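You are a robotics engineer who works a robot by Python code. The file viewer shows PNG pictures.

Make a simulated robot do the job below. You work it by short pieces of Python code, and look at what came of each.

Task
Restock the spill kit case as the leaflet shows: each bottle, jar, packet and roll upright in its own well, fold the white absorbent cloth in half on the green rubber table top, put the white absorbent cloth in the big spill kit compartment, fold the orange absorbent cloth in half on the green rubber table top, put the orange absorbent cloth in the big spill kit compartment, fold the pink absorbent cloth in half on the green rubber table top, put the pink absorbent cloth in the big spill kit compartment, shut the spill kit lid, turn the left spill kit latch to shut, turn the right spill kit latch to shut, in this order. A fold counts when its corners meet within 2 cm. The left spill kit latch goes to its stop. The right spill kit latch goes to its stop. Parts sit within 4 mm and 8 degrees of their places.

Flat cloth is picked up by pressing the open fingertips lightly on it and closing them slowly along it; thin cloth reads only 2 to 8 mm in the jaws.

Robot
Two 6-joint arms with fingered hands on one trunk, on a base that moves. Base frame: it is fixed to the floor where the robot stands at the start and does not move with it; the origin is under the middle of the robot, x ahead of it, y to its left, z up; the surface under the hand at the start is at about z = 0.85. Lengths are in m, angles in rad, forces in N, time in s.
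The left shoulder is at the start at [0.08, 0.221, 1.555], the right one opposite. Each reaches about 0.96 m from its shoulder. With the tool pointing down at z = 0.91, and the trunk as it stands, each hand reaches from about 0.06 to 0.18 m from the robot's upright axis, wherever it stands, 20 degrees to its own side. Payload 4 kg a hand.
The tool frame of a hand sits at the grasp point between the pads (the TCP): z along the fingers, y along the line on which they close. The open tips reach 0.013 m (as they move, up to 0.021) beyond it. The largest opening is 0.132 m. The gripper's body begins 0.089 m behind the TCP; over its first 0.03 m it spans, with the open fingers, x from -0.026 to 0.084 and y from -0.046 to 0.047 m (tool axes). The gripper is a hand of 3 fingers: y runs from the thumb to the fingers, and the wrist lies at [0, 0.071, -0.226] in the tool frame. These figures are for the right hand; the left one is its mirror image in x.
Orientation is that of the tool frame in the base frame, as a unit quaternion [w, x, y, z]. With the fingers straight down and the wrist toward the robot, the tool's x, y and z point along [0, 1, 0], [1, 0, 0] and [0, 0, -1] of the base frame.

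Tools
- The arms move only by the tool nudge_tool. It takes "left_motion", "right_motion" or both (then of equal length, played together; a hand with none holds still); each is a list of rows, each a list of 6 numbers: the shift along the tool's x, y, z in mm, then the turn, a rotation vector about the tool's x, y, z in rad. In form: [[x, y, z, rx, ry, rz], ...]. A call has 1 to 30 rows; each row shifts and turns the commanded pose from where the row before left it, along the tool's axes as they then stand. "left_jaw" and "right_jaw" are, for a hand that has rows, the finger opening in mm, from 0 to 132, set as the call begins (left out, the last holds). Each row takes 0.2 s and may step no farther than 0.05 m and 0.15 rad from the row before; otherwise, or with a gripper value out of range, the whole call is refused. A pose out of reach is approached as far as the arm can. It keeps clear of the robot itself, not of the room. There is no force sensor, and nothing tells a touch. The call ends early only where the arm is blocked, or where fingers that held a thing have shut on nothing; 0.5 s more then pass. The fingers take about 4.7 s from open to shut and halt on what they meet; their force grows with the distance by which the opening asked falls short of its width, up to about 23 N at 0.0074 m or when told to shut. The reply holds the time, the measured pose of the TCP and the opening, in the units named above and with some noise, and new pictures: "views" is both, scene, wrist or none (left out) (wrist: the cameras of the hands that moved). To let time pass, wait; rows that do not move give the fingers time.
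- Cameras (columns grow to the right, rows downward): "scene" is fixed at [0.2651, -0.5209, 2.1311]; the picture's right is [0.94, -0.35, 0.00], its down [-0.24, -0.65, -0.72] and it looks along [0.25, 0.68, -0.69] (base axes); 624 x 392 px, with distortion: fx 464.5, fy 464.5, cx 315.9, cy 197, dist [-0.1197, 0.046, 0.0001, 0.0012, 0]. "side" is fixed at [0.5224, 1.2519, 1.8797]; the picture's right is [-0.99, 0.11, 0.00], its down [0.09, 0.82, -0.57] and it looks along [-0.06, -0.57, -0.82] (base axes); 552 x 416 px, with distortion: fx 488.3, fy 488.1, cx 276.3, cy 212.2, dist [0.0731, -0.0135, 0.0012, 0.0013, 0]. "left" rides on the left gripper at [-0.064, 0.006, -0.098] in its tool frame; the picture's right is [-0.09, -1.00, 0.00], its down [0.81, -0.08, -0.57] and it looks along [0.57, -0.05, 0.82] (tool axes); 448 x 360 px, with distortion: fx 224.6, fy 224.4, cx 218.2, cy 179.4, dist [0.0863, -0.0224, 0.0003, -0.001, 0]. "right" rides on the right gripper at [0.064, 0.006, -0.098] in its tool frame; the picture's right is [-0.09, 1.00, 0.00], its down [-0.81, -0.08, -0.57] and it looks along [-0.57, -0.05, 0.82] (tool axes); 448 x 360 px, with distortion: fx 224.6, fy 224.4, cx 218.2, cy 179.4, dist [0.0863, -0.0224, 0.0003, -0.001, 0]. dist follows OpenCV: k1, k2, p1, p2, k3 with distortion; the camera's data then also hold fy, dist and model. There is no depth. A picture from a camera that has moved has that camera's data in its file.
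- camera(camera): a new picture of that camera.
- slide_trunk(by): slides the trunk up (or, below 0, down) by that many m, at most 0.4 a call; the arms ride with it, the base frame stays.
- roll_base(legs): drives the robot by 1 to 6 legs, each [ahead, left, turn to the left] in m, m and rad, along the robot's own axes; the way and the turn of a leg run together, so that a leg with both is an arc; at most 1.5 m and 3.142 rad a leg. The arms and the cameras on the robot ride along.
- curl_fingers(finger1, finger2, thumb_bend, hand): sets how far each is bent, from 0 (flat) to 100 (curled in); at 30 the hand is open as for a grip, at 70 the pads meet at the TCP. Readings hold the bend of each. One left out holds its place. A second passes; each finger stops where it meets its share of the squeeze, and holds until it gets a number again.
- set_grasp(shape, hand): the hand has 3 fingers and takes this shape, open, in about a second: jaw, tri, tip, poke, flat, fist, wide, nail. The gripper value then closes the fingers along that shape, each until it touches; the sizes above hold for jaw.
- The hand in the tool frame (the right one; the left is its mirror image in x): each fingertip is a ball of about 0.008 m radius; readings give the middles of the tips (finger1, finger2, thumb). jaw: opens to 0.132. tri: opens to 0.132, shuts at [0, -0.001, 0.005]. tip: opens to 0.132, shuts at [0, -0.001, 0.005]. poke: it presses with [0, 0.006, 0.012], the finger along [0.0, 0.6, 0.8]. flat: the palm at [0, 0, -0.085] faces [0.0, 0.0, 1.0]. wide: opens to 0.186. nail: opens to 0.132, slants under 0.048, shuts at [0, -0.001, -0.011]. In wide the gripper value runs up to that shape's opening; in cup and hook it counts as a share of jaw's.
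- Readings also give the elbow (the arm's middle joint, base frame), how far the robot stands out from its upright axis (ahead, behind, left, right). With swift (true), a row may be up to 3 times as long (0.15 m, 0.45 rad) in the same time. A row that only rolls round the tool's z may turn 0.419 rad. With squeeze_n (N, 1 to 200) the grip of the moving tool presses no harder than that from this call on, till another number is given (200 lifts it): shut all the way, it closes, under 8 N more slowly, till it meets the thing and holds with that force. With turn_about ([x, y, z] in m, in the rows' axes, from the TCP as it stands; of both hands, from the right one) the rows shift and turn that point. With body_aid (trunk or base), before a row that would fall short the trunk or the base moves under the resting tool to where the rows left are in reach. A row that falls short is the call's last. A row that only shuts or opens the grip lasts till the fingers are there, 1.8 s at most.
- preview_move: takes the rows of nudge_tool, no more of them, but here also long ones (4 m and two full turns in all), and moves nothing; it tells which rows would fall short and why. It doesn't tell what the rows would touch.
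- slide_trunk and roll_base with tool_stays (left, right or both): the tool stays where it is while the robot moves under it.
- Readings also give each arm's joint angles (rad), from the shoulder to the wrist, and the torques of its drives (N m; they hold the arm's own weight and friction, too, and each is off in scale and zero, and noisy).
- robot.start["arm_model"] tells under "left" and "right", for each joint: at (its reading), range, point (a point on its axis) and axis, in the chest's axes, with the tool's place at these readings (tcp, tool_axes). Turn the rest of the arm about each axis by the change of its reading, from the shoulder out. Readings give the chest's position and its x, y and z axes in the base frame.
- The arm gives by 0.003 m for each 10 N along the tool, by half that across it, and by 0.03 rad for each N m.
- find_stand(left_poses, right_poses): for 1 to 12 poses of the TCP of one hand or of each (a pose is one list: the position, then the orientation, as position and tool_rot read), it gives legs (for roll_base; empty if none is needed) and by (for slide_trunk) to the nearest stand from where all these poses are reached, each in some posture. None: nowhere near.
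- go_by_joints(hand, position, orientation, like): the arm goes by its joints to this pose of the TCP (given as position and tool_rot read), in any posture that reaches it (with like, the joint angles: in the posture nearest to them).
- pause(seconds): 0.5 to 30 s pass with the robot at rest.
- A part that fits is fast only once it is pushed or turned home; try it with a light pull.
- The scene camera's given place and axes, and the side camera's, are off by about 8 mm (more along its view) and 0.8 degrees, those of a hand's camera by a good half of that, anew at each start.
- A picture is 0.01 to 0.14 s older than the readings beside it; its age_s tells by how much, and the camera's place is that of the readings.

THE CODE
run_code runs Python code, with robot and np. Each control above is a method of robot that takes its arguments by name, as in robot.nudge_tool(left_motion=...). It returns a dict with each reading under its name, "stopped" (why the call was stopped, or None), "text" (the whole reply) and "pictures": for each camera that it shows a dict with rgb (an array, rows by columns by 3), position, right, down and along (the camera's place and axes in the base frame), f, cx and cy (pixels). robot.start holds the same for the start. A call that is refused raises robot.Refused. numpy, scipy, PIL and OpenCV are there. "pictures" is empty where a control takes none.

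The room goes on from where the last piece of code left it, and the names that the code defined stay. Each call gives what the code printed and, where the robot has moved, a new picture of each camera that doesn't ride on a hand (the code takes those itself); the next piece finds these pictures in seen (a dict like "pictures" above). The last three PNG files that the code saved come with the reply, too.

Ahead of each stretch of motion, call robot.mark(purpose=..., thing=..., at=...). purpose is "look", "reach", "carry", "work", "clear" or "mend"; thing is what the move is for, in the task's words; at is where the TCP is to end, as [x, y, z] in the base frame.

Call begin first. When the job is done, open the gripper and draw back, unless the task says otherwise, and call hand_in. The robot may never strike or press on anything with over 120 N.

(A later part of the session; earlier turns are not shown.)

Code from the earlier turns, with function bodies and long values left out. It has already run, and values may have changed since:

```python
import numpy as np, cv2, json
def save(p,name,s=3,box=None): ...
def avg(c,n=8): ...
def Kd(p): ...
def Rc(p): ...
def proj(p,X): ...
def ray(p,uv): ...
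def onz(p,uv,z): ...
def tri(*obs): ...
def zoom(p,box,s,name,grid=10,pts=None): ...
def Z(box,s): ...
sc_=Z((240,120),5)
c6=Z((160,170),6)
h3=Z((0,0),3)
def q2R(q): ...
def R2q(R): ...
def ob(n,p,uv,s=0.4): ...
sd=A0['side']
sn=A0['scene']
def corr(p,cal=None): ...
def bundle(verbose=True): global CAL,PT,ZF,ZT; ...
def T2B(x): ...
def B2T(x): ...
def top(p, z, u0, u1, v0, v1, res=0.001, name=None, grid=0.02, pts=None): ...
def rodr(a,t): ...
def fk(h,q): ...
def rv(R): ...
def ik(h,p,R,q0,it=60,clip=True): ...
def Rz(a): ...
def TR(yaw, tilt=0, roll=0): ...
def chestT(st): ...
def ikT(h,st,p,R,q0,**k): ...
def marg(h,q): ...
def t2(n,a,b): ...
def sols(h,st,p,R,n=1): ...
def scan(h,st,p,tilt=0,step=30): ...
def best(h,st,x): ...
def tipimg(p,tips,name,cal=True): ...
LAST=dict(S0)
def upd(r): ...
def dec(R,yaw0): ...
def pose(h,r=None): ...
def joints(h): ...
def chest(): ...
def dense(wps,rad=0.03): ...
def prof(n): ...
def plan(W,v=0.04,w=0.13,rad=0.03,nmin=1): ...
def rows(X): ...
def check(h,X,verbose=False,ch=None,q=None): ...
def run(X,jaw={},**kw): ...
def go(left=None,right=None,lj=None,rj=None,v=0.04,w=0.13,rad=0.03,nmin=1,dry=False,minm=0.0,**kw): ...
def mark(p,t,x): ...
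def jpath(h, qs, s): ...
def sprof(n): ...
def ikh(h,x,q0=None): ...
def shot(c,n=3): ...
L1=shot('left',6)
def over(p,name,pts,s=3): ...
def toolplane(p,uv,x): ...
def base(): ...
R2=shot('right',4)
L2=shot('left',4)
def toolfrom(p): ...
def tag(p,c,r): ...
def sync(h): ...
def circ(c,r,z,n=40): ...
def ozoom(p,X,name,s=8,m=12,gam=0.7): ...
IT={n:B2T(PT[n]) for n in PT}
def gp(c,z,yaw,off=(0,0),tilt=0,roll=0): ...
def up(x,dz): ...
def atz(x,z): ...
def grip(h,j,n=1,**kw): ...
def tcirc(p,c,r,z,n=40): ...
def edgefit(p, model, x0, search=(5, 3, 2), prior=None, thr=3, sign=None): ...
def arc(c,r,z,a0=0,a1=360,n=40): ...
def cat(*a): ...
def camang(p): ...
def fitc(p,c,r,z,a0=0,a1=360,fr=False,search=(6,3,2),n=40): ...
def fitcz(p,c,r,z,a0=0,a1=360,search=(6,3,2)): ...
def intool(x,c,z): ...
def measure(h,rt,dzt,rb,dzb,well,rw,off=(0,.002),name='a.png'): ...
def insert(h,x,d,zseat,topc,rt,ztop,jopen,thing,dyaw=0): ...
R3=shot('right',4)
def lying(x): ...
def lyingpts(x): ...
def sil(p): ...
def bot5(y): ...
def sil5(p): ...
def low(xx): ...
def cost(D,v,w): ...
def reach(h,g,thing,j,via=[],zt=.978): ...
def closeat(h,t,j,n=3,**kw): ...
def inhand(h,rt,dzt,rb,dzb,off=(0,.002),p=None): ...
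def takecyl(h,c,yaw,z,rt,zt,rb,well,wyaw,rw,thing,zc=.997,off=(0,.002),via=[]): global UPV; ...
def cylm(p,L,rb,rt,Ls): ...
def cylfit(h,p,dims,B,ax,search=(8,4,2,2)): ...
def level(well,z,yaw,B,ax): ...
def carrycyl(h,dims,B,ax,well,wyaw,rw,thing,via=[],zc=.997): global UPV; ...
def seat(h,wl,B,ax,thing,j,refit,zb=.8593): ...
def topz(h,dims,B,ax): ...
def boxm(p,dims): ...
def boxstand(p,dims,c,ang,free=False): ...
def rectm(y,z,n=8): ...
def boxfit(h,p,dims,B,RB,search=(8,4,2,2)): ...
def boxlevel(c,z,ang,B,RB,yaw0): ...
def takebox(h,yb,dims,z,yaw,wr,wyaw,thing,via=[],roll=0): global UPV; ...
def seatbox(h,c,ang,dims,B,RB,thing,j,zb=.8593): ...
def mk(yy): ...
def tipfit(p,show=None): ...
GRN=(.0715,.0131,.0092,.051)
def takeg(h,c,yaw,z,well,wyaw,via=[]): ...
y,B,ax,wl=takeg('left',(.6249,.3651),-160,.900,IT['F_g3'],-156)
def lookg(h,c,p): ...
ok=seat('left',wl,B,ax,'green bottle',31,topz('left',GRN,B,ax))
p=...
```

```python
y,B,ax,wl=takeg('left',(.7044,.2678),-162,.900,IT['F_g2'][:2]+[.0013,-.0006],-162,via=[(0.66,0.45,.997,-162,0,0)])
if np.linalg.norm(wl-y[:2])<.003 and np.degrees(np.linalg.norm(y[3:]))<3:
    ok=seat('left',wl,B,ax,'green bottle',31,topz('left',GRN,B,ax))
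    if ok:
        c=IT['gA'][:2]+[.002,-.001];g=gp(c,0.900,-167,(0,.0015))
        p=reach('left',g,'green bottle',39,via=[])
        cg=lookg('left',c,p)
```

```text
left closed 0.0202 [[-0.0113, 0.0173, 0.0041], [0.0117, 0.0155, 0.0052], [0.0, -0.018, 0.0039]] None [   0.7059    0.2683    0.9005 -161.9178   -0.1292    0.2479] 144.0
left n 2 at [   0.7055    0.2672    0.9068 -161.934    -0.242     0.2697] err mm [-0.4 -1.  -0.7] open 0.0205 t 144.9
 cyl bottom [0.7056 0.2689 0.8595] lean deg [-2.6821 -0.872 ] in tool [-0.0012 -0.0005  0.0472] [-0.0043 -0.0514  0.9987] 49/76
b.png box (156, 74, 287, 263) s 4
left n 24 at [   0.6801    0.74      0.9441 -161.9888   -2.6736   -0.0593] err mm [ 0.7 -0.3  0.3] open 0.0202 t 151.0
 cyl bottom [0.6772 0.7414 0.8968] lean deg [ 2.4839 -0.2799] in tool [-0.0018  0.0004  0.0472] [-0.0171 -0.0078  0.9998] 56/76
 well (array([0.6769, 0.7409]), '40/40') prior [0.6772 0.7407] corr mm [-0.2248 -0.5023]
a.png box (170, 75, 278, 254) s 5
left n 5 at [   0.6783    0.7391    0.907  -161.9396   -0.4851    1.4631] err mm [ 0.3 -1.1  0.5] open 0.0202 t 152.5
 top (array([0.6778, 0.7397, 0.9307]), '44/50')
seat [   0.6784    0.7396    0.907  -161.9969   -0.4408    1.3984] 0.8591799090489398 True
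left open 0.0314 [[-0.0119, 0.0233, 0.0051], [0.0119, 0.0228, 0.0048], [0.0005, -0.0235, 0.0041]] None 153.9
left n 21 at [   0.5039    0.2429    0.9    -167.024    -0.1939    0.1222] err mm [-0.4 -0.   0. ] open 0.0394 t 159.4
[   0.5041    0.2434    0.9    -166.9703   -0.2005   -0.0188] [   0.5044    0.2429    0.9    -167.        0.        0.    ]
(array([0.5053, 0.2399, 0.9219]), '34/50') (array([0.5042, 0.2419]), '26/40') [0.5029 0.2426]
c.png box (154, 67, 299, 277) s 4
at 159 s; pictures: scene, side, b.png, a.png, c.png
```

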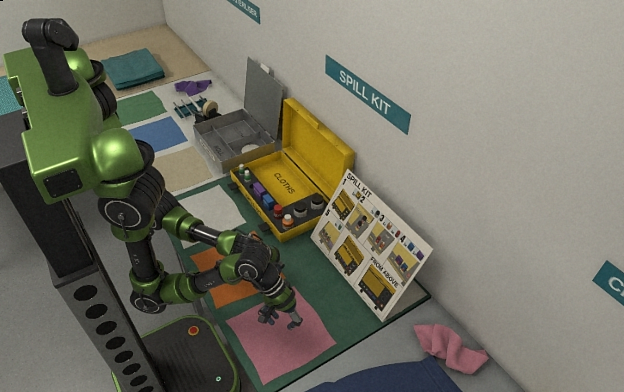

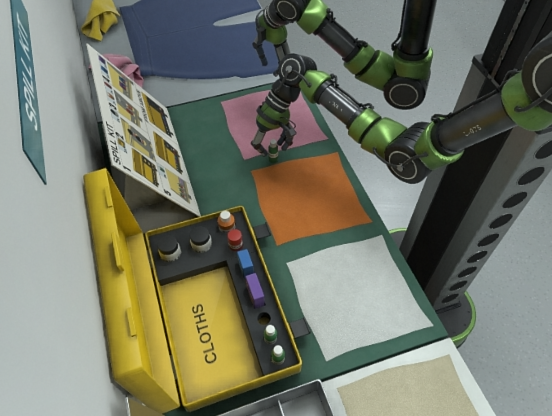

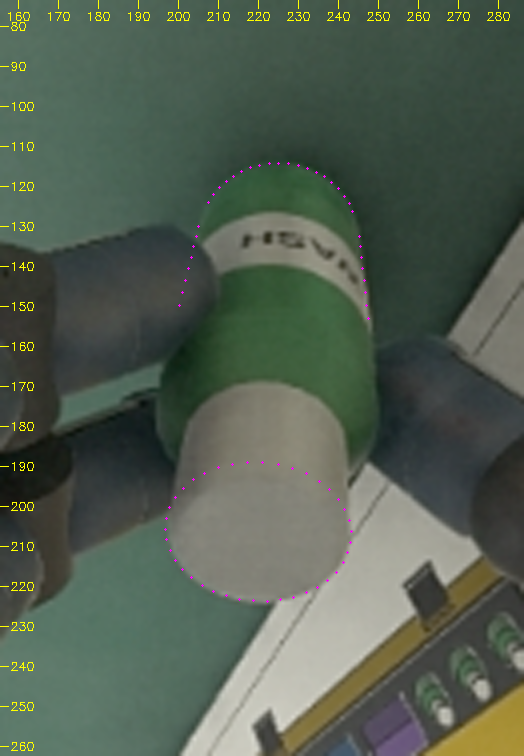

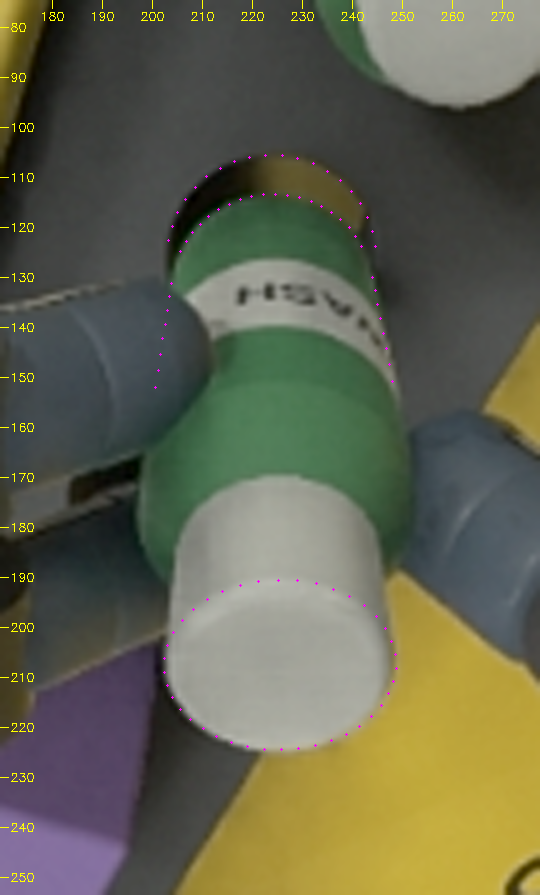

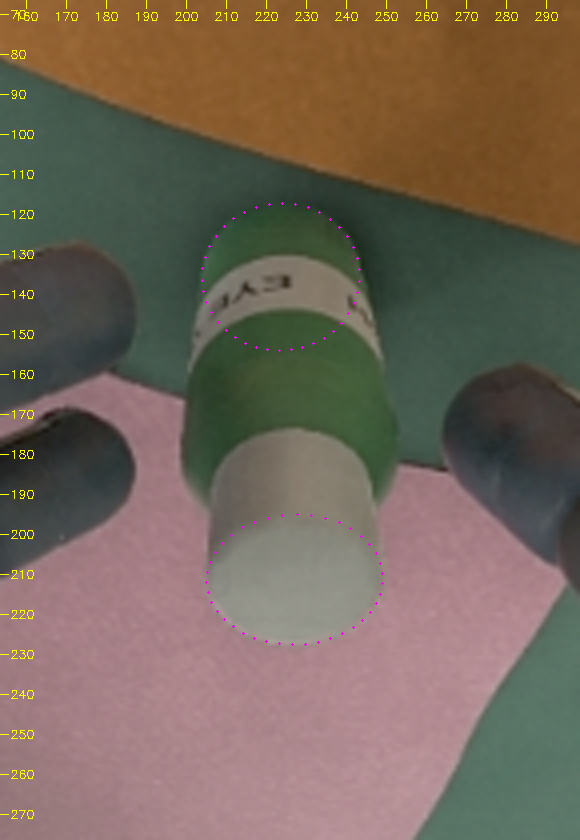

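```python
y,B,ax,wl=takeg('left',(.5045,.2414),-167,.900,IT['F_g1'][:2]+[.0012,-.0005],-166)
if np.linalg.norm(wl-y[:2])<.003 and np.degrees(np.linalg.norm(y[3:]))<3.5:
    ok=seat('left',wl,B,ax,'green bottle',31,topz('left',GRN,B,ax))
print(LAST['left_joint angles'])
```

```text
left closed 0.0189 [[-0.0118, 0.0162, 0.0045], [0.0116, 0.0156, 0.005], [-0.0005, -0.0191, 0.0035]] None [   0.5057    0.2422    0.9002 -166.9637   -0.2087   -0.0364] 160.7
left n 2 at [   0.5052    0.2415    0.9074 -167.024     0.0717   -0.3161] err mm [-0.4 -0.7  0.2] open 0.0192 t 161.7
 cyl bottom [0.5049 0.2433 0.859 ] lean deg [-0.8102 -2.0951] in tool [-0.001   0.0003  0.0483] [-0.0263 -0.0203  0.9994] 53/76
b.png box (160, 74, 287, 264) s 4
left n 24 at [   0.6793    0.6958    0.9434 -166.3681   -0.8782    1.626 ] err mm [ 1.2 -0.8 -1.6] open 0.0192 t 167.5
 cyl bottom [0.6785 0.6962 0.8959] lean deg [-0.247   0.1886] in tool [-0.0014  0.0003  0.0474] [-0.0214 -0.0192  0.9996] 54/76
 well (array([0.6773, 0.6957]), '38/40') prior [0.677 0.696] corr mm [-1.1787 -0.4393]
a.png box (170, 75, 277, 255) s 5
left n 5 at [   0.6784    0.6941    0.9073 -166.37     -1.036     1.5893] err mm [-0.2 -1.5  0.6] open 0.0192 t 168.8
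 top (array([0.6773, 0.6934, 0.9306]), '44/50')
seat [   0.6784    0.6944    0.9072 -166.2765   -0.9773    1.4859] 0.8590599137459444 True
left open 0.0294 [[-0.0119, 0.0234, 0.0065], [0.0126, 0.0227, 0.0053], [0.0005, -0.0241, 0.0039]] None 170.2
[-0.04, 0.099, 0.0, 1.784, -0.164, -1.222, -2.85]
at 170 s; pictures: scene, side, b.png, a.png
```

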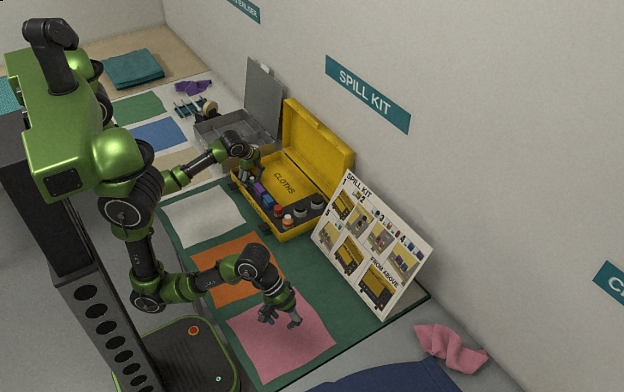

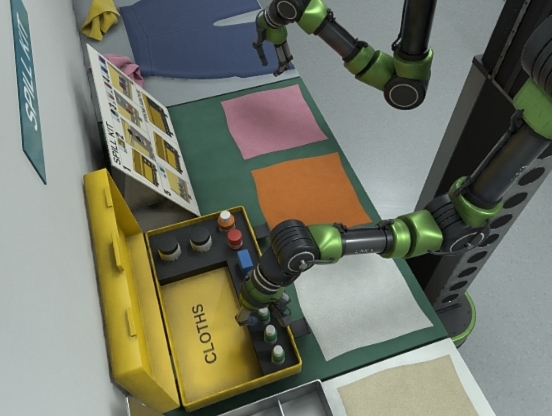

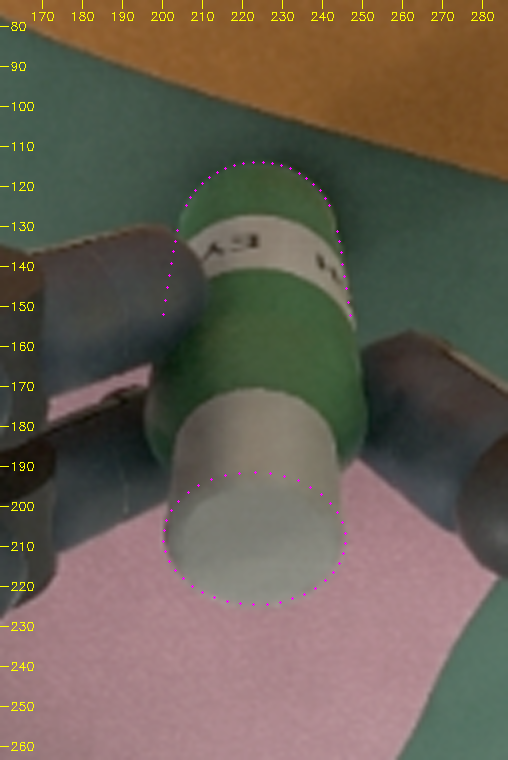

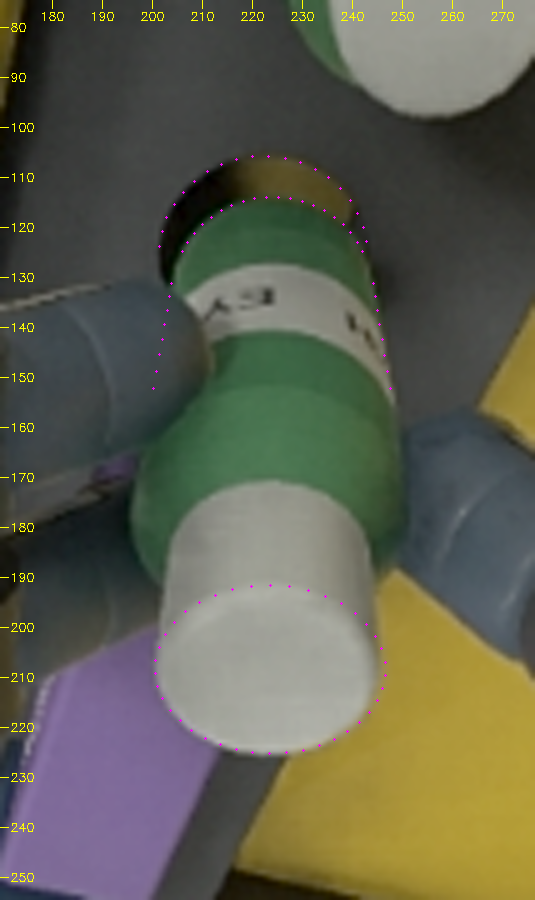

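```python
for z in(.22,.24,.26):
    print(z,onz(corr(L1),[h3(0,140),h3(100,222),h3(190,290),h3(220,305),h3(245,310)],z)[:,:2].round(3).tolist(), onz(corr(sd),[sc_(520,125),sc_(760,540),sc_(960,440)],z)[:,:2].round(3).tolist())
SN3=shot('scene',3);zoom(SN3,(90,270,270,392),6,'a.png')
def both(st,u,z,vl,vr,yaw=180,tilt=0):
    o=[]
    for h,v_,yw,q0 in(('left',vl,-yaw,[-.3,.2,1.7,-.2,-1.3,-2.8]),('right',vr,yaw,[-.3,.2,1.7,-.2,-1.3,-2.8])):
        q,e=ikT(h,st,(u,v_,z),TR(yw,tilt),q0,clip=False);o.append('%s %s m%.2f e%.3f'%(h[0],np.round(q,2),marg(h,q),e))
    return '  '.join(o)
for st in[(0.04,0.69,0,1.4345),(0.04,0.69,0,1.36)]:
    print(st)
    for u,z,ti in[(.35,.864,0),(.45,.98,0),(.56,.87,0),(.46,1.09,0),(.70,1.09,0),(.85,1.0,0),(.85,1.0,15),(.75,.90,0)]:
        print(u,z,ti,both(st,u,z,.79,.585,177,ti))
```

```text
0.22 [[-0.108, -0.252], [0.003, -0.257], [0.113, -0.254], [0.148, -0.243], [0.173, -0.225]] [[0.053, -0.257], [-0.053, 0.214], [-0.24, 0.135]]
0.24 [[-0.099, -0.238], [0.01, -0.243], [0.118, -0.241], [0.152, -0.23], [0.177, -0.212]] [[0.059, -0.239], [-0.046, 0.226], [-0.231, 0.148]]
0.26 [[-0.09, -0.225], [0.016, -0.23], [0.122, -0.227], [0.156, -0.217], [0.18, -0.199]] [[0.065, -0.221], [-0.039, 0.239], [-0.222, 0.162]]
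(0.04, 0.69, 0, 1.4345)
0.35 0.864 0 l [-0.66 -0.49  2.18 -0.48 -1.17 -2.36] m0.39 e0.000  r [-0.64 -0.5   2.19 -0.47 -1.16 -2.37] m0.38 e0.000
0.45 0.98 0 l [-0.45 -0.16  2.29 -0.31 -1.49 -2.72] m0.28 e0.000  r [-0.43 -0.17  2.29 -0.31 -1.49 -2.73] m0.27 e0.000
0.56 0.87 0 l [-0.33  0.03  1.76 -0.26 -1.13 -2.73] m0.27 e0.000  r [-0.31  0.02  1.76 -0.26 -1.13 -2.75] m0.26 e0.000
0.46 1.09 0 l [-0.43  0.07  2.44 -0.32 -1.85 -2.85] m0.13 e0.000  r [-0.42  0.06  2.44 -0.31 -1.85 -2.86] m0.12 e0.000
0.7 1.09 0 l [-0.24  0.56  1.67 -0.19 -1.55 -2.91] m0.09 e0.000  r [-0.23  0.55  1.68 -0.18 -1.55 -2.92] m0.08 e0.000
0.85 1.0 0 l [-0.19  0.95  0.66 -0.19 -0.94 -2.84] m0.16 e0.000  r [-0.18  0.95  0.67 -0.18 -0.94 -2.85] m0.15 e0.000
0.85 1.0 15 l [-0.21  0.71  1.04 -0.29 -0.83 -2.79] m0.21 e0.000  r [-0.2   0.71  1.05 -0.28 -0.83 -2.8 ] m0.20 e0.000
0.75 0.9 0 l [-0.22  0.55  1.1  -0.21 -0.98 -2.81] m0.19 e0.000  r [-0.21  0.55  1.11 -0.2  -0.98 -2.83] m0.18 e0.000
(0.04, 0.69, 0, 1.36)
0.35 0.864 0 l [-0.66 -0.46  2.38 -0.44 -1.38 -2.46] m0.18 e0.000  r [-0.64 -0.47  2.39 -0.43 -1.37 -2.48] m0.18 e0.000
0.45 0.98 0 l [-0.45 -0.04  2.42 -0.32 -1.74 -2.8 ] m0.15 e0.000  r [-0.43 -0.04  2.42 -0.31 -1.73 -2.81] m0.14 e0.000
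0.56 0.87 0 l [-0.33  0.07  1.93 -0.25 -1.34 -2.79] m0.21 e0.000  r [-0.31  0.06  1.94 -0.24 -1.34 -2.8 ] m0.20 e0.000
0.46 1.09 0 l [-0.43  0.28  2.5  -0.36 -2.11 -2.95] m-0.10 e0.000  r [-0.42  0.27  2.51 -0.35 -2.11 -2.95] m-0.10 e0.000
0.7 1.09 0 l [-0.24  0.67  1.72 -0.19 -1.71 -2.94] m0.06 e0.000  r [-0.23  0.67  1.72 -0.18 -1.71 -2.95] m0.05 e0.000
0.85 1.0 0 l [-0.19  0.97  0.85 -0.17 -1.14 -2.89] m0.12 e0.000  r [-0.18  0.96  0.86 -0.16 -1.14 -2.89] m0.11 e0.000
0.85 1.0 15 l [-0.21  0.75  1.19 -0.25 -1.01 -2.85] m0.15 e0.000  r [-0.2   0.75  1.19 -0.24 -1.01 -2.86] m0.14 e0.000
0.75 0.9 0 l [-0.22  0.57  1.29 -0.19 -1.19 -2.86] m0.14 e0.000  r [-0.21  0.57  1.29 -0.18 -1.19 -2.87] m0.13 e0.000
at 170 s; pictures: a.png
```

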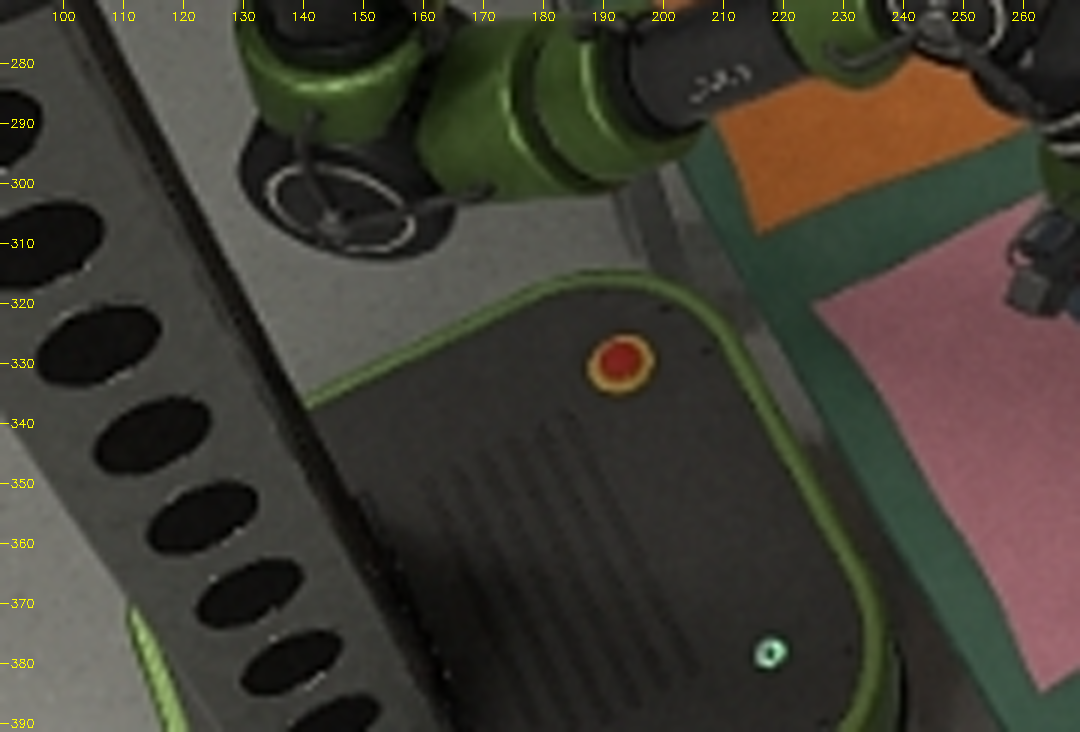

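```python
zz=Z((90,270),6);b=base()
for z in(.24,.15,.05): print(z,(B2T(onz(corr(SN3),[zz(310,400),zz(540,280),zz(735,335),zz(870,570),zz(885,670),zz(905,700),zz(130,610)],z))[:,:2]-b[:2]).round(3).tolist())
print(B2T(onz(corr(sn),[c6(250,920),c6(215,855),c6(275,910)],0)),LAST['stands out'])
```

```text
0.24 [[-0.067, 0.244], [0.125, 0.251], [0.236, 0.125], [0.238, -0.104], [0.214, -0.178], [0.216, -0.205], [-0.237, 0.147]]
0.15 [[-0.071, 0.305], [0.13, 0.313], [0.246, 0.181], [0.249, -0.059], [0.223, -0.136], [0.225, -0.164], [-0.249, 0.204]]
0.05 [[-0.075, 0.374], [0.135, 0.381], [0.257, 0.243], [0.26, -0.009], [0.233, -0.09], [0.235, -0.12], [-0.263, 0.268]]
[[0.3399 0.7993 0.    ]
 [0.3396 0.8766 0.    ]
 [0.3627 0.797  0.    ]] [0.63, 0.29, 0.3, 0.5]
at 170 s; pictures: none, as the robot has not moved
```

```python
b=base();ST=np.array([0.03,0.692]);dlt=np.r_[b[:2]-ST,0,0,0,0]
gl=np.array([0.356,0.797,0.94,-180,0,0]);gr=np.array([0.356,0.588,0.94,180,0,0])
xl=sync('left');xr=sync('right')
SLOW=None
wl_=[atz(xl,.985),np.r_[.55,.63,.985,-172,0,0],gl+dlt];wr=[np.r_[.45,.2,.98,140,0,0],gr+dlt]
X=go(left=wl_,right=wr,dry=True,rad=[.02,.06],v=.03);print(X['left'][:6])
pv=robot.preview_move(left_motion=rows(X['left']),right_motion=rows(X['right']));print(pv['text'].split('\n')[0])
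if 'every row' in pv['text']:
    mark('reach','white absorbent cloth',atz(gl,.864))
    run(X,{'right':30})
    d=ST-b[:2]
    r=upd(robot.roll_base(legs=[[d[0]*.7,0.03,np.radians(-b[2])],[d[0]*.3,d[1]-.03,0]]))
    print(r['stopped'],base(),sync('left'),sync('right'))
    PL=shot('left',3);PR=shot('right',3)
    over(PL,'a.png',[PT[n] for n in PT if n[0]=='T'],2);over(PR,'b.png',[PT[n] for n in PT if n[0]=='T'],2)
```

```text
check left 14 ((0.116, 4, 5), 0.0, 0.08, array([-0.563 , -0.4345,  2.3706, -0.3582, -1.3342, -2.6026]))
check right 14 ((0.073, 6, 2), 0.0, 0.12, array([-0.5993, -0.4191,  2.3623, -0.3819, -1.3554, -2.5744]))
[[   0.6783    0.6949    0.9065 -166.2667   -1.0521    1.4595]
 [   0.6783    0.6949    0.9175 -166.2667   -1.0521    1.4595]
 [   0.6783    0.6949    0.9395 -166.2667   -1.0521    1.4595]
 [   0.6782    0.6948    0.967  -166.2688   -1.0517    1.459 ]
 [   0.6632    0.6872    0.9849 -166.9424   -0.9281    1.2875]
 [   0.6386    0.6748    0.985  -168.0387   -0.7269    1.0084]]
every row is in reach
left n 14 at [   0.4455    0.5858    0.9413 -179.7775   -0.2867    0.3753] err mm [ 0.2 -0.6  1.3] open 0.0288 t 174.2
right n 14 at [  0.448    0.3758   0.9384 179.7404   0.0719   0.0893] err mm [ 2.7 -1.5 -1.6] open 0.0285 t 174.2
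None [0.027  0.6928 0.1197] [   0.3562    0.7986    0.941  -179.7312   -0.2895    0.3456] [  0.3575   0.5887   0.9386 179.7316   0.0329  -0.0338]
at 177 s; pictures: scene, side, a.png, b.png
```

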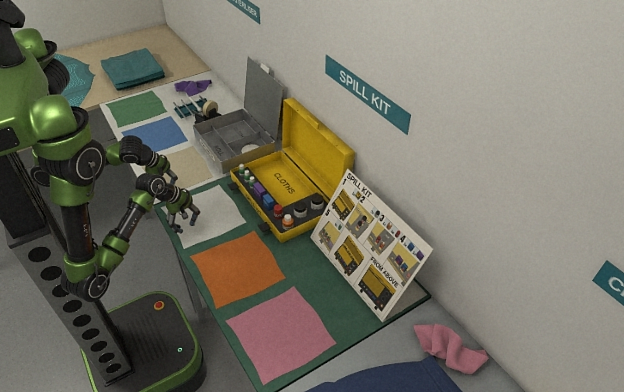

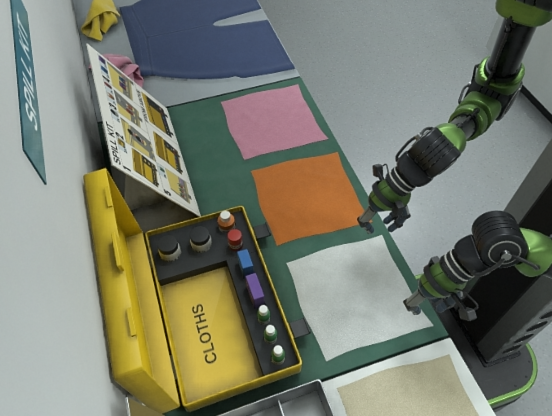

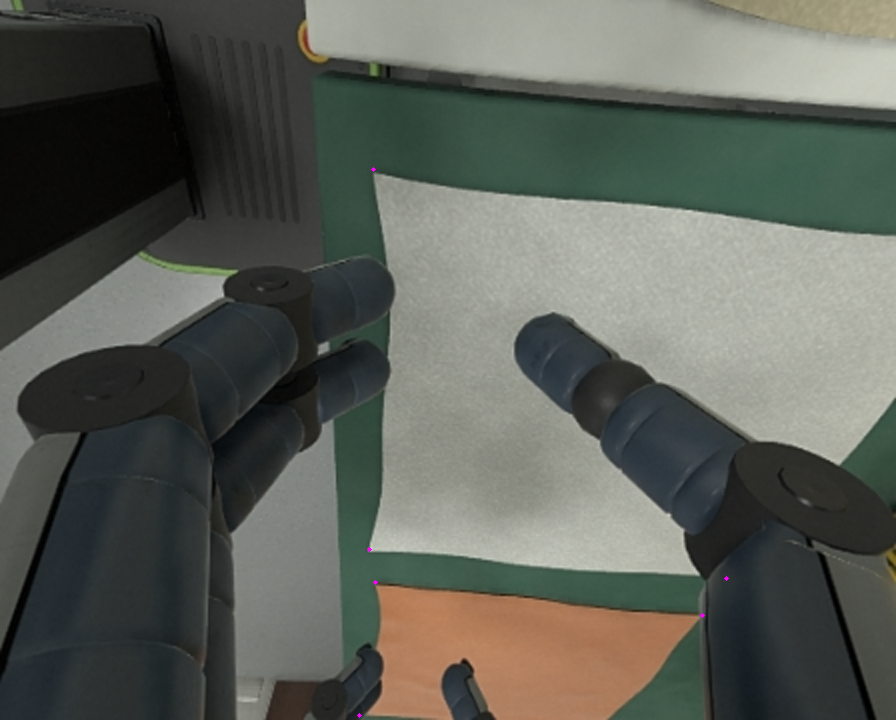

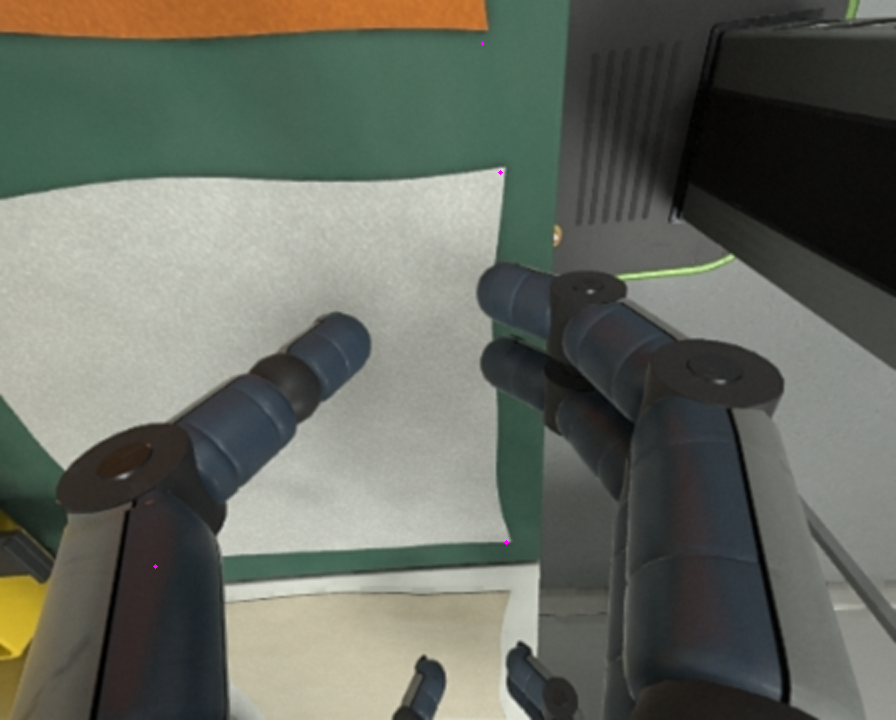

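```python
h2=Z((0,0),2)
def corner(p,uv,w=4):
    g=cv2.cvtColor(p['rgb'],cv2.COLOR_RGB2GRAY).astype(np.float32)
    c=cv2.cornerSubPix(g,np.array([[uv]],np.float32),(w,w),(-1,-1),(3,40,.001))[0,0];return c if np.linalg.norm(c-uv)<3 else np.array(uv)
for n,a,b in[('NL',h2(373.5,173),h2(510,543)),('NR',h2(370,551),h2(505,167))]:
    a=corner(PL,a);b=corner(PR,b);X,e=tri((corr(PL),a),(corr(PR),b));print(n,B2T(X),e,B2T(onz(corr(PL),a,ZT)),B2T(onz(corr(PR),b,ZT)))
SD3=shot('side',8);SN3=shot('scene',8)
WELL={'j1':(IT['F_j1'],.0223,.9275),'j2':(IT['F_j2'],.0223,.9275),'org':(IT['F_org'],.0118,.9345),'red':(IT['F_red'],.016,.931),'g1':(IT['F_g1'],.0092,.9305),'g2':(IT['F_g2'],.0092,.9305),'g3':(IT['F_g3'],.0092,.9305)}
pts=[circ(c,r,z,16) for c,r,z in WELL.values()]+[rectm([.6762,.5662,np.pi/2,.0465,.0238],.9265,4)[0],rectm([.6762,.637,np.pi/2,.06,.0238],.9265,4)[0]]
ozoom(SD3,pts,'a.png',s=8,gam=1);ozoom(SN3,pts,'b.png',s=10,gam=.8)
```

```text
NL [0.3247 0.8158 0.852 ] [1.4, 1.4] [0.3261 0.8158 0.8517] [0.3232 0.8165 0.8517]
NR [0.3255 0.5659 0.8521] [0.8, 0.8] [0.3263 0.5655 0.8517] [0.3247 0.566  0.8517]
a.png box (144, 197, 294, 366) s 7
b.png box (226, 151, 334, 230) s 10
at 177 s; pictures: a.png, b.png
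```

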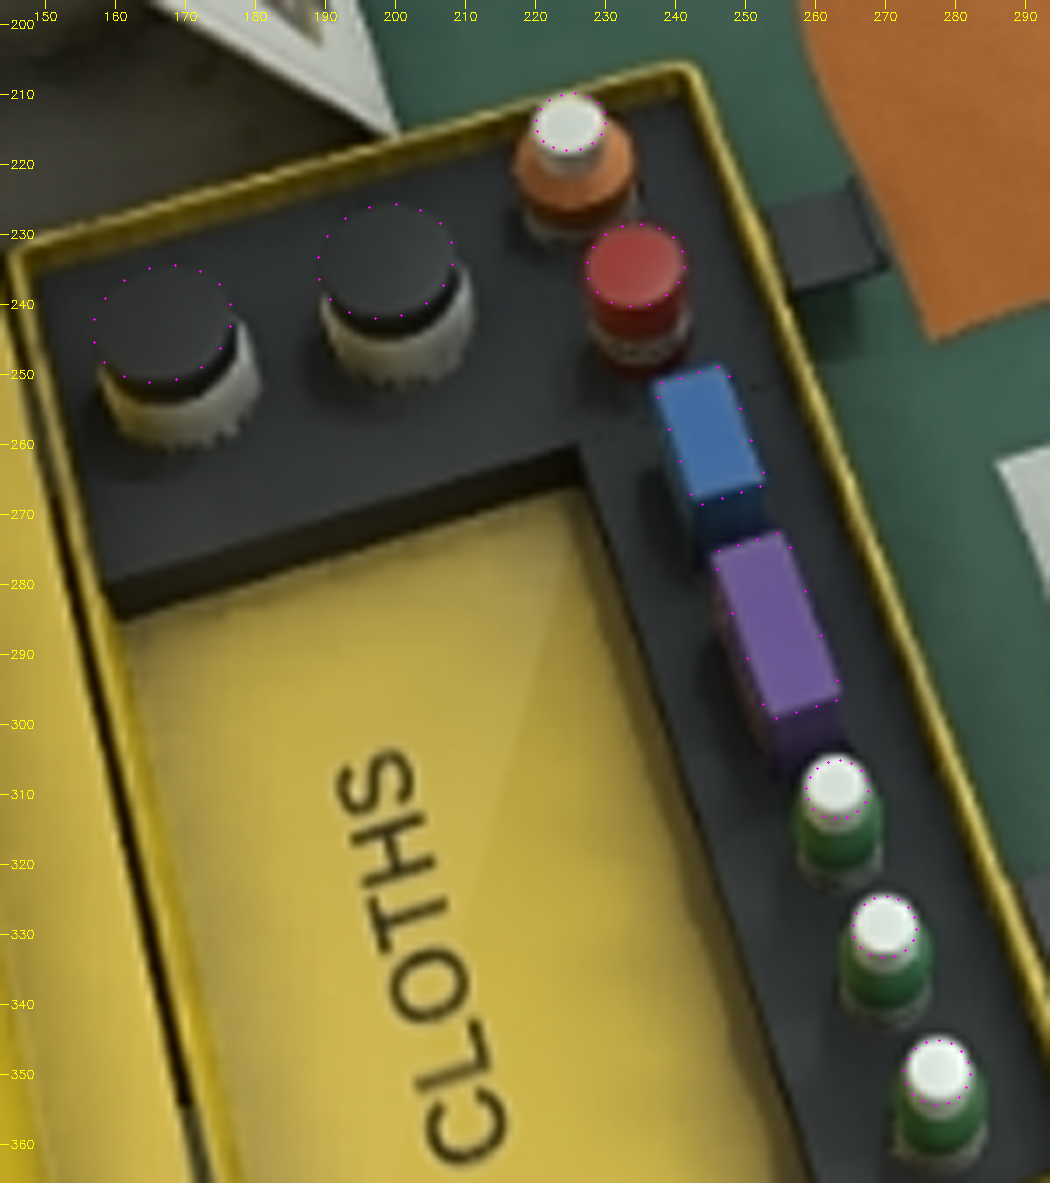

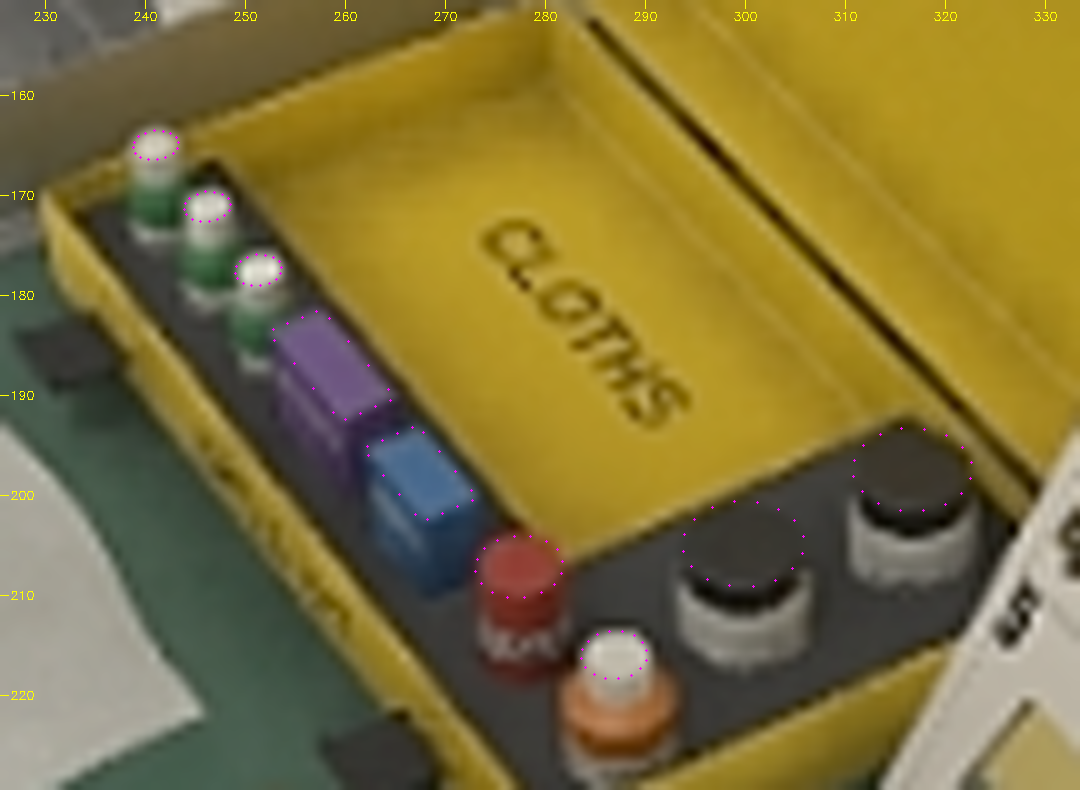

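```python
def sync2(): return sync('left'),sync('right')
def pair(s=3,box=(110,50,340,270),name='a.png',gam=.8):
    L=shot('left',2);R=shot('right',2)
    im=np.hstack([L['rgb'][box[1]:box[3],box[0]:box[2]],R['rgb'][box[1]:box[3],box[0]-10:box[2]-10]])
    save((255*(im/255.)**gam).astype(np.uint8),name,s);return L,R
gl=np.array([0.357,0.796,0.8635,-180,-1.2,0]);gr=np.array([0.356,0.586,0.8635,180,-1.2,0])
SLOW=[0.90,0.868,0.004]
sync2();tq={h:np.array(LAST[h+'_joint torques']) for h in('left','right')}
mark('reach','white absorbent cloth',gl)
go(left=[gl],right=[gr],lj=32,rj=32,v=.025)
print(sync2())
for h in tq: print(h,np.array(LAST[h+'_joint torques'])-tq[h],LAST[h+'_fingertips'])
L,R=pair()
```

```text
left n 8 at [   0.3571    0.7948    0.8651 -180.0984   -0.8947   -0.0165] err mm [ 0.1 -1.2  1.6] open 0.0323 t 179.3
right n 8 at [  0.3579   0.584    0.8656 179.4902  -0.8945  -0.0133] err mm [ 1.9 -2.   2.1] open 0.0307 t 179.3
(array([   0.3572,    0.7954,    0.865 , -180.0492,   -0.9504,   -0.0866]), array([  0.3566,   0.5845,   0.8657, 179.6126,  -0.906 ,  -0.1786]))
left [ 0.09 -1.47  0.26 -1.86  0.29 -0.25  0.06] [[-0.012, 0.0241, 0.0045], [0.0121, 0.0239, 0.0042], [0.0, -0.0254, 0.0035]]
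right [-1.09 -2.22 -0.21 -1.48  0.88 -0.2   0.22] [[0.0118, 0.024, 0.0048], [-0.0118, 0.0237, 0.0056], [0.0, -0.0252, 0.0043]]
at 179 s; pictures: scene, side, a.png
```

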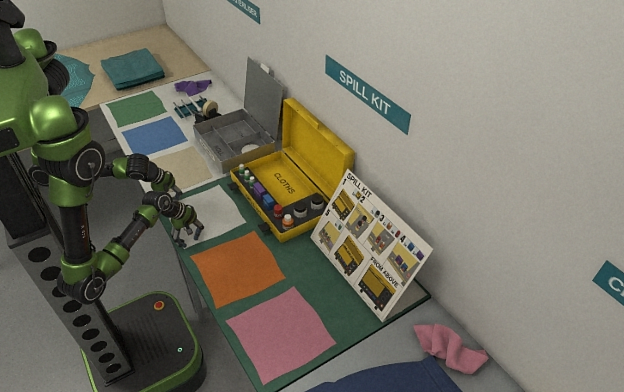

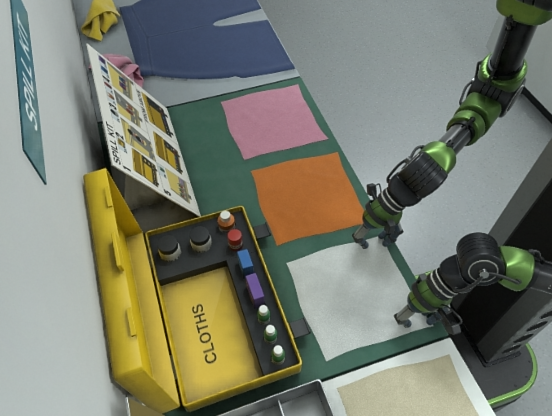

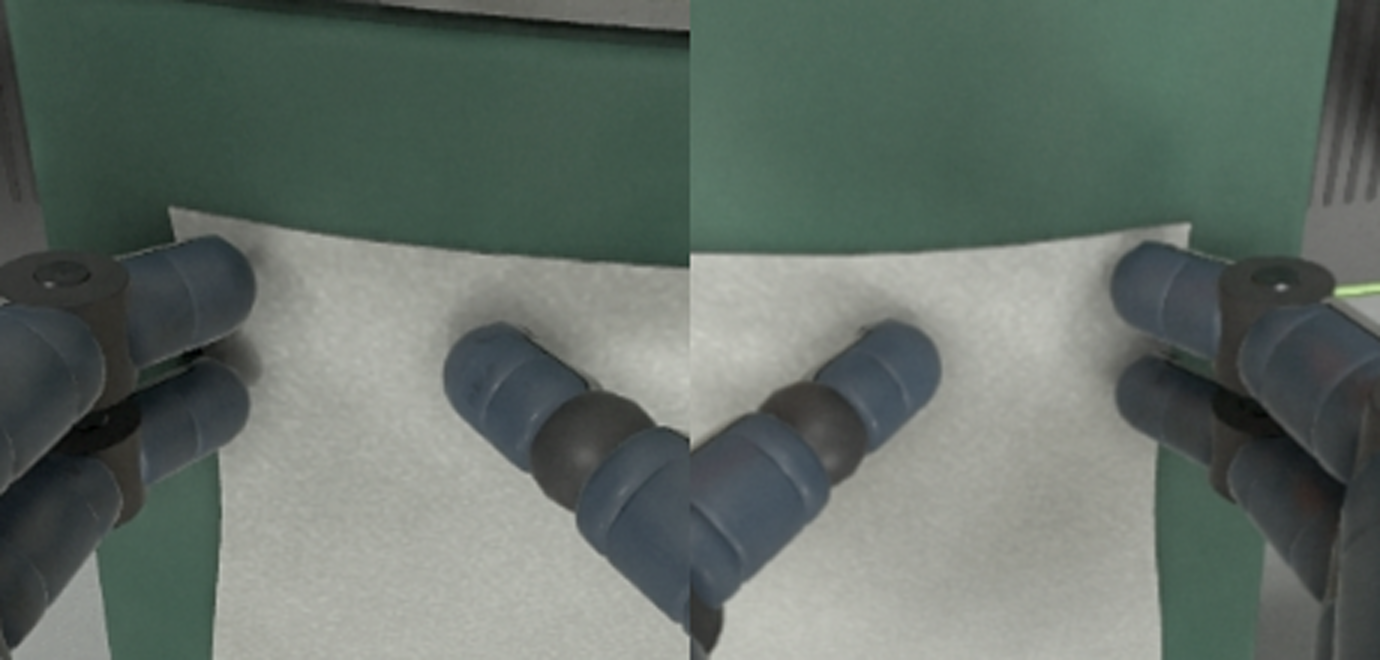

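```python
xl,xr=sync2();mark('work','white absorbent cloth',xl)
go(left=[up(xl,-.0012)],right=[up(xr,-.0012)])
print(sync2())
for h in tq: print(h,np.array(LAST[h+'_joint torques'])-tq[h])
def grip2(j,n=1,**kw):
    r=upd(robot.nudge_tool(left_motion=[[0]*6]*n,right_motion=[[0]*6]*n,left_jaw=j,right_jaw=j,**kw))
    for h in('left','right'):print(h,'open',r[h+'_opening'],r[h+'_fingertips'],r[h+'_bend'])
    print(r['stopped'],r['clock']);return r
grip2(0,2)
print(sync2())
L,R=pair()
```

```text
left n 1 at [   0.357     0.7949    0.8649 -180.0991   -0.823     0.0729] err mm [-0.2 -0.5  1.1] open 0.0326 t 180.1
right n 1 at [  0.3576   0.584    0.8651 179.4895  -0.8225   0.0758] err mm [ 1.  -0.5  0.6] open 0.0326 t 180.1
(array([   0.3571,    0.7953,    0.8649, -180.0934,   -0.8504,   -0.0235]), array([  0.3563,   0.5845,   0.8653, 179.5818,  -0.8065,  -0.1412]))
left [-0.49 -1.3   0.11 -3.54  0.73 -0.19  0.04]
right [-1.27 -2.22 -0.35 -2.03  1.13 -0.24  0.25]
left open 0.0038 [[-0.0118, -0.003, 0.0014], [0.0118, -0.0043, 0.0026], [0.0002, -0.0132, 0.0016]] [75.0, 75.0, 65.0]
right open 0.0093 [[0.0128, 0.0013, 0.0021], [-0.0114, 0.0035, 0.002], [-0.0002, -0.0103, -0.0007]] [73.0, 72.0, 66.0]
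None 182.7
(array([   0.3576,    0.7948,    0.8638, -180.2315,   -1.0554,    0.0597]), array([  0.356 ,   0.5843,   0.8632, 179.7513,  -1.2117,  -0.1923]))
at 183 s; pictures: scene, side, a.png
```

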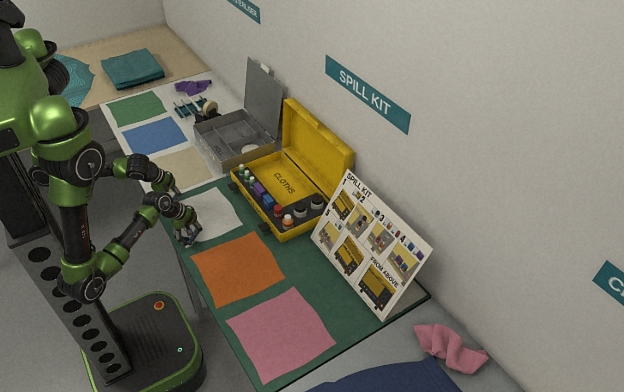

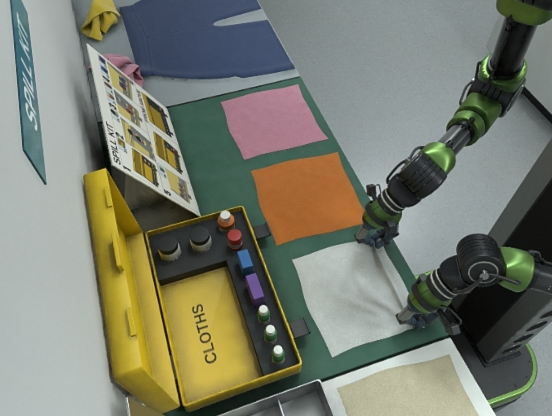

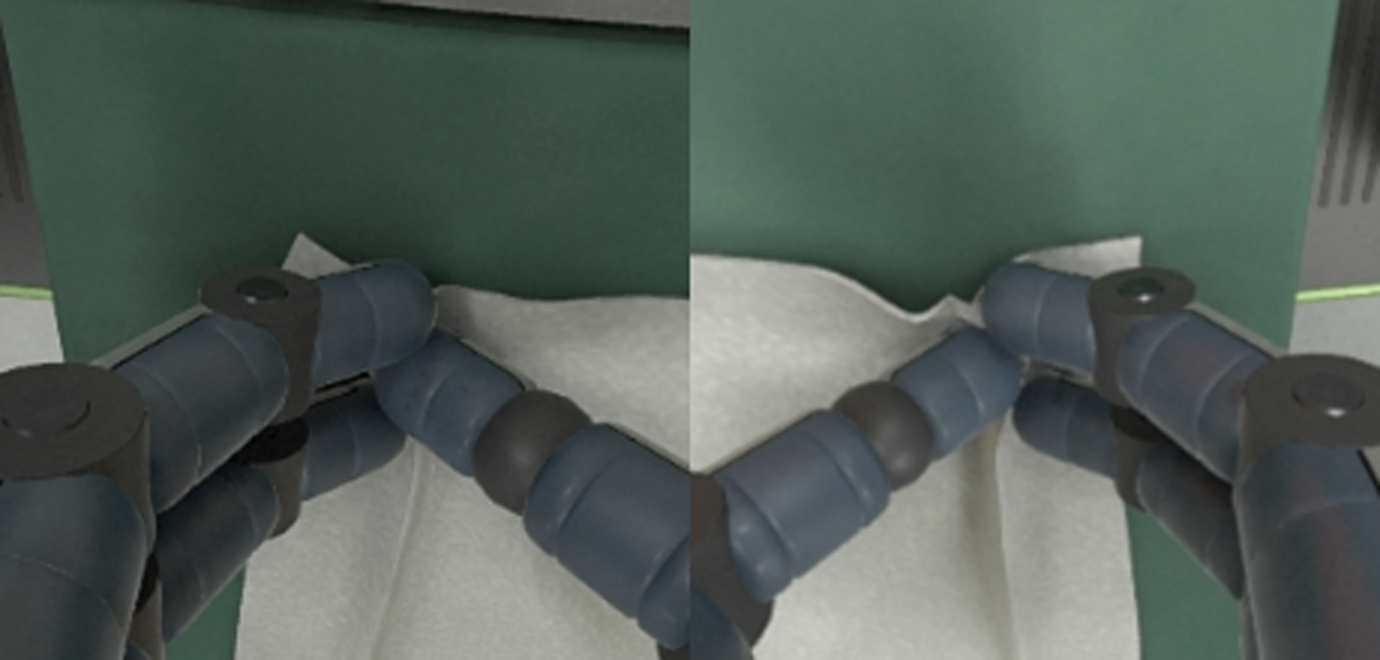

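```python
xl,xr=sync2();SLOW=None
mark('work','white absorbent cloth',(0.55,0.796,0.875))
dv=np.array([.002,0,.03,0,0,0])
go(left=[xl+dv],right=[xr+dv],v=.01)
for h in('left','right'):print(LAST[h+'_fingertips'],LAST[h+'_bend'])
L,R=pair(box=(60,20,400,300),s=2)
S=shot('side',3);zoom(S,(270,190,470,380),6,'b.png')
S2=shot('scene',3);zoom(S2,(140,160,270,270),8,'c.png')
```

```text
left n 5 at [   0.359     0.7943    0.8922 -180.2608   -1.2345    0.1111] err mm [-0.5 -0.5 -1.6] open 0.0032 t 184.1
right n 5 at [  0.3598   0.5845   0.8916 179.7409  -1.2171  -0.0501] err mm [ 1.8  0.2 -1.6] open 0.007 t 184.1
[[-0.0114, -0.0028, 0.0019], [0.0118, -0.0043, 0.0026], [0.0, -0.0119, 0.001]] [75.0, 75.0, 66.0]
[[0.0119, 0.0001, 0.0021], [-0.0124, 0.0029, 0.002], [-0.0002, -0.0103, -0.0007]] [74.0, 73.0, 67.0]
at 184 s; pictures: scene, side, a.png, b.png, c.png
```

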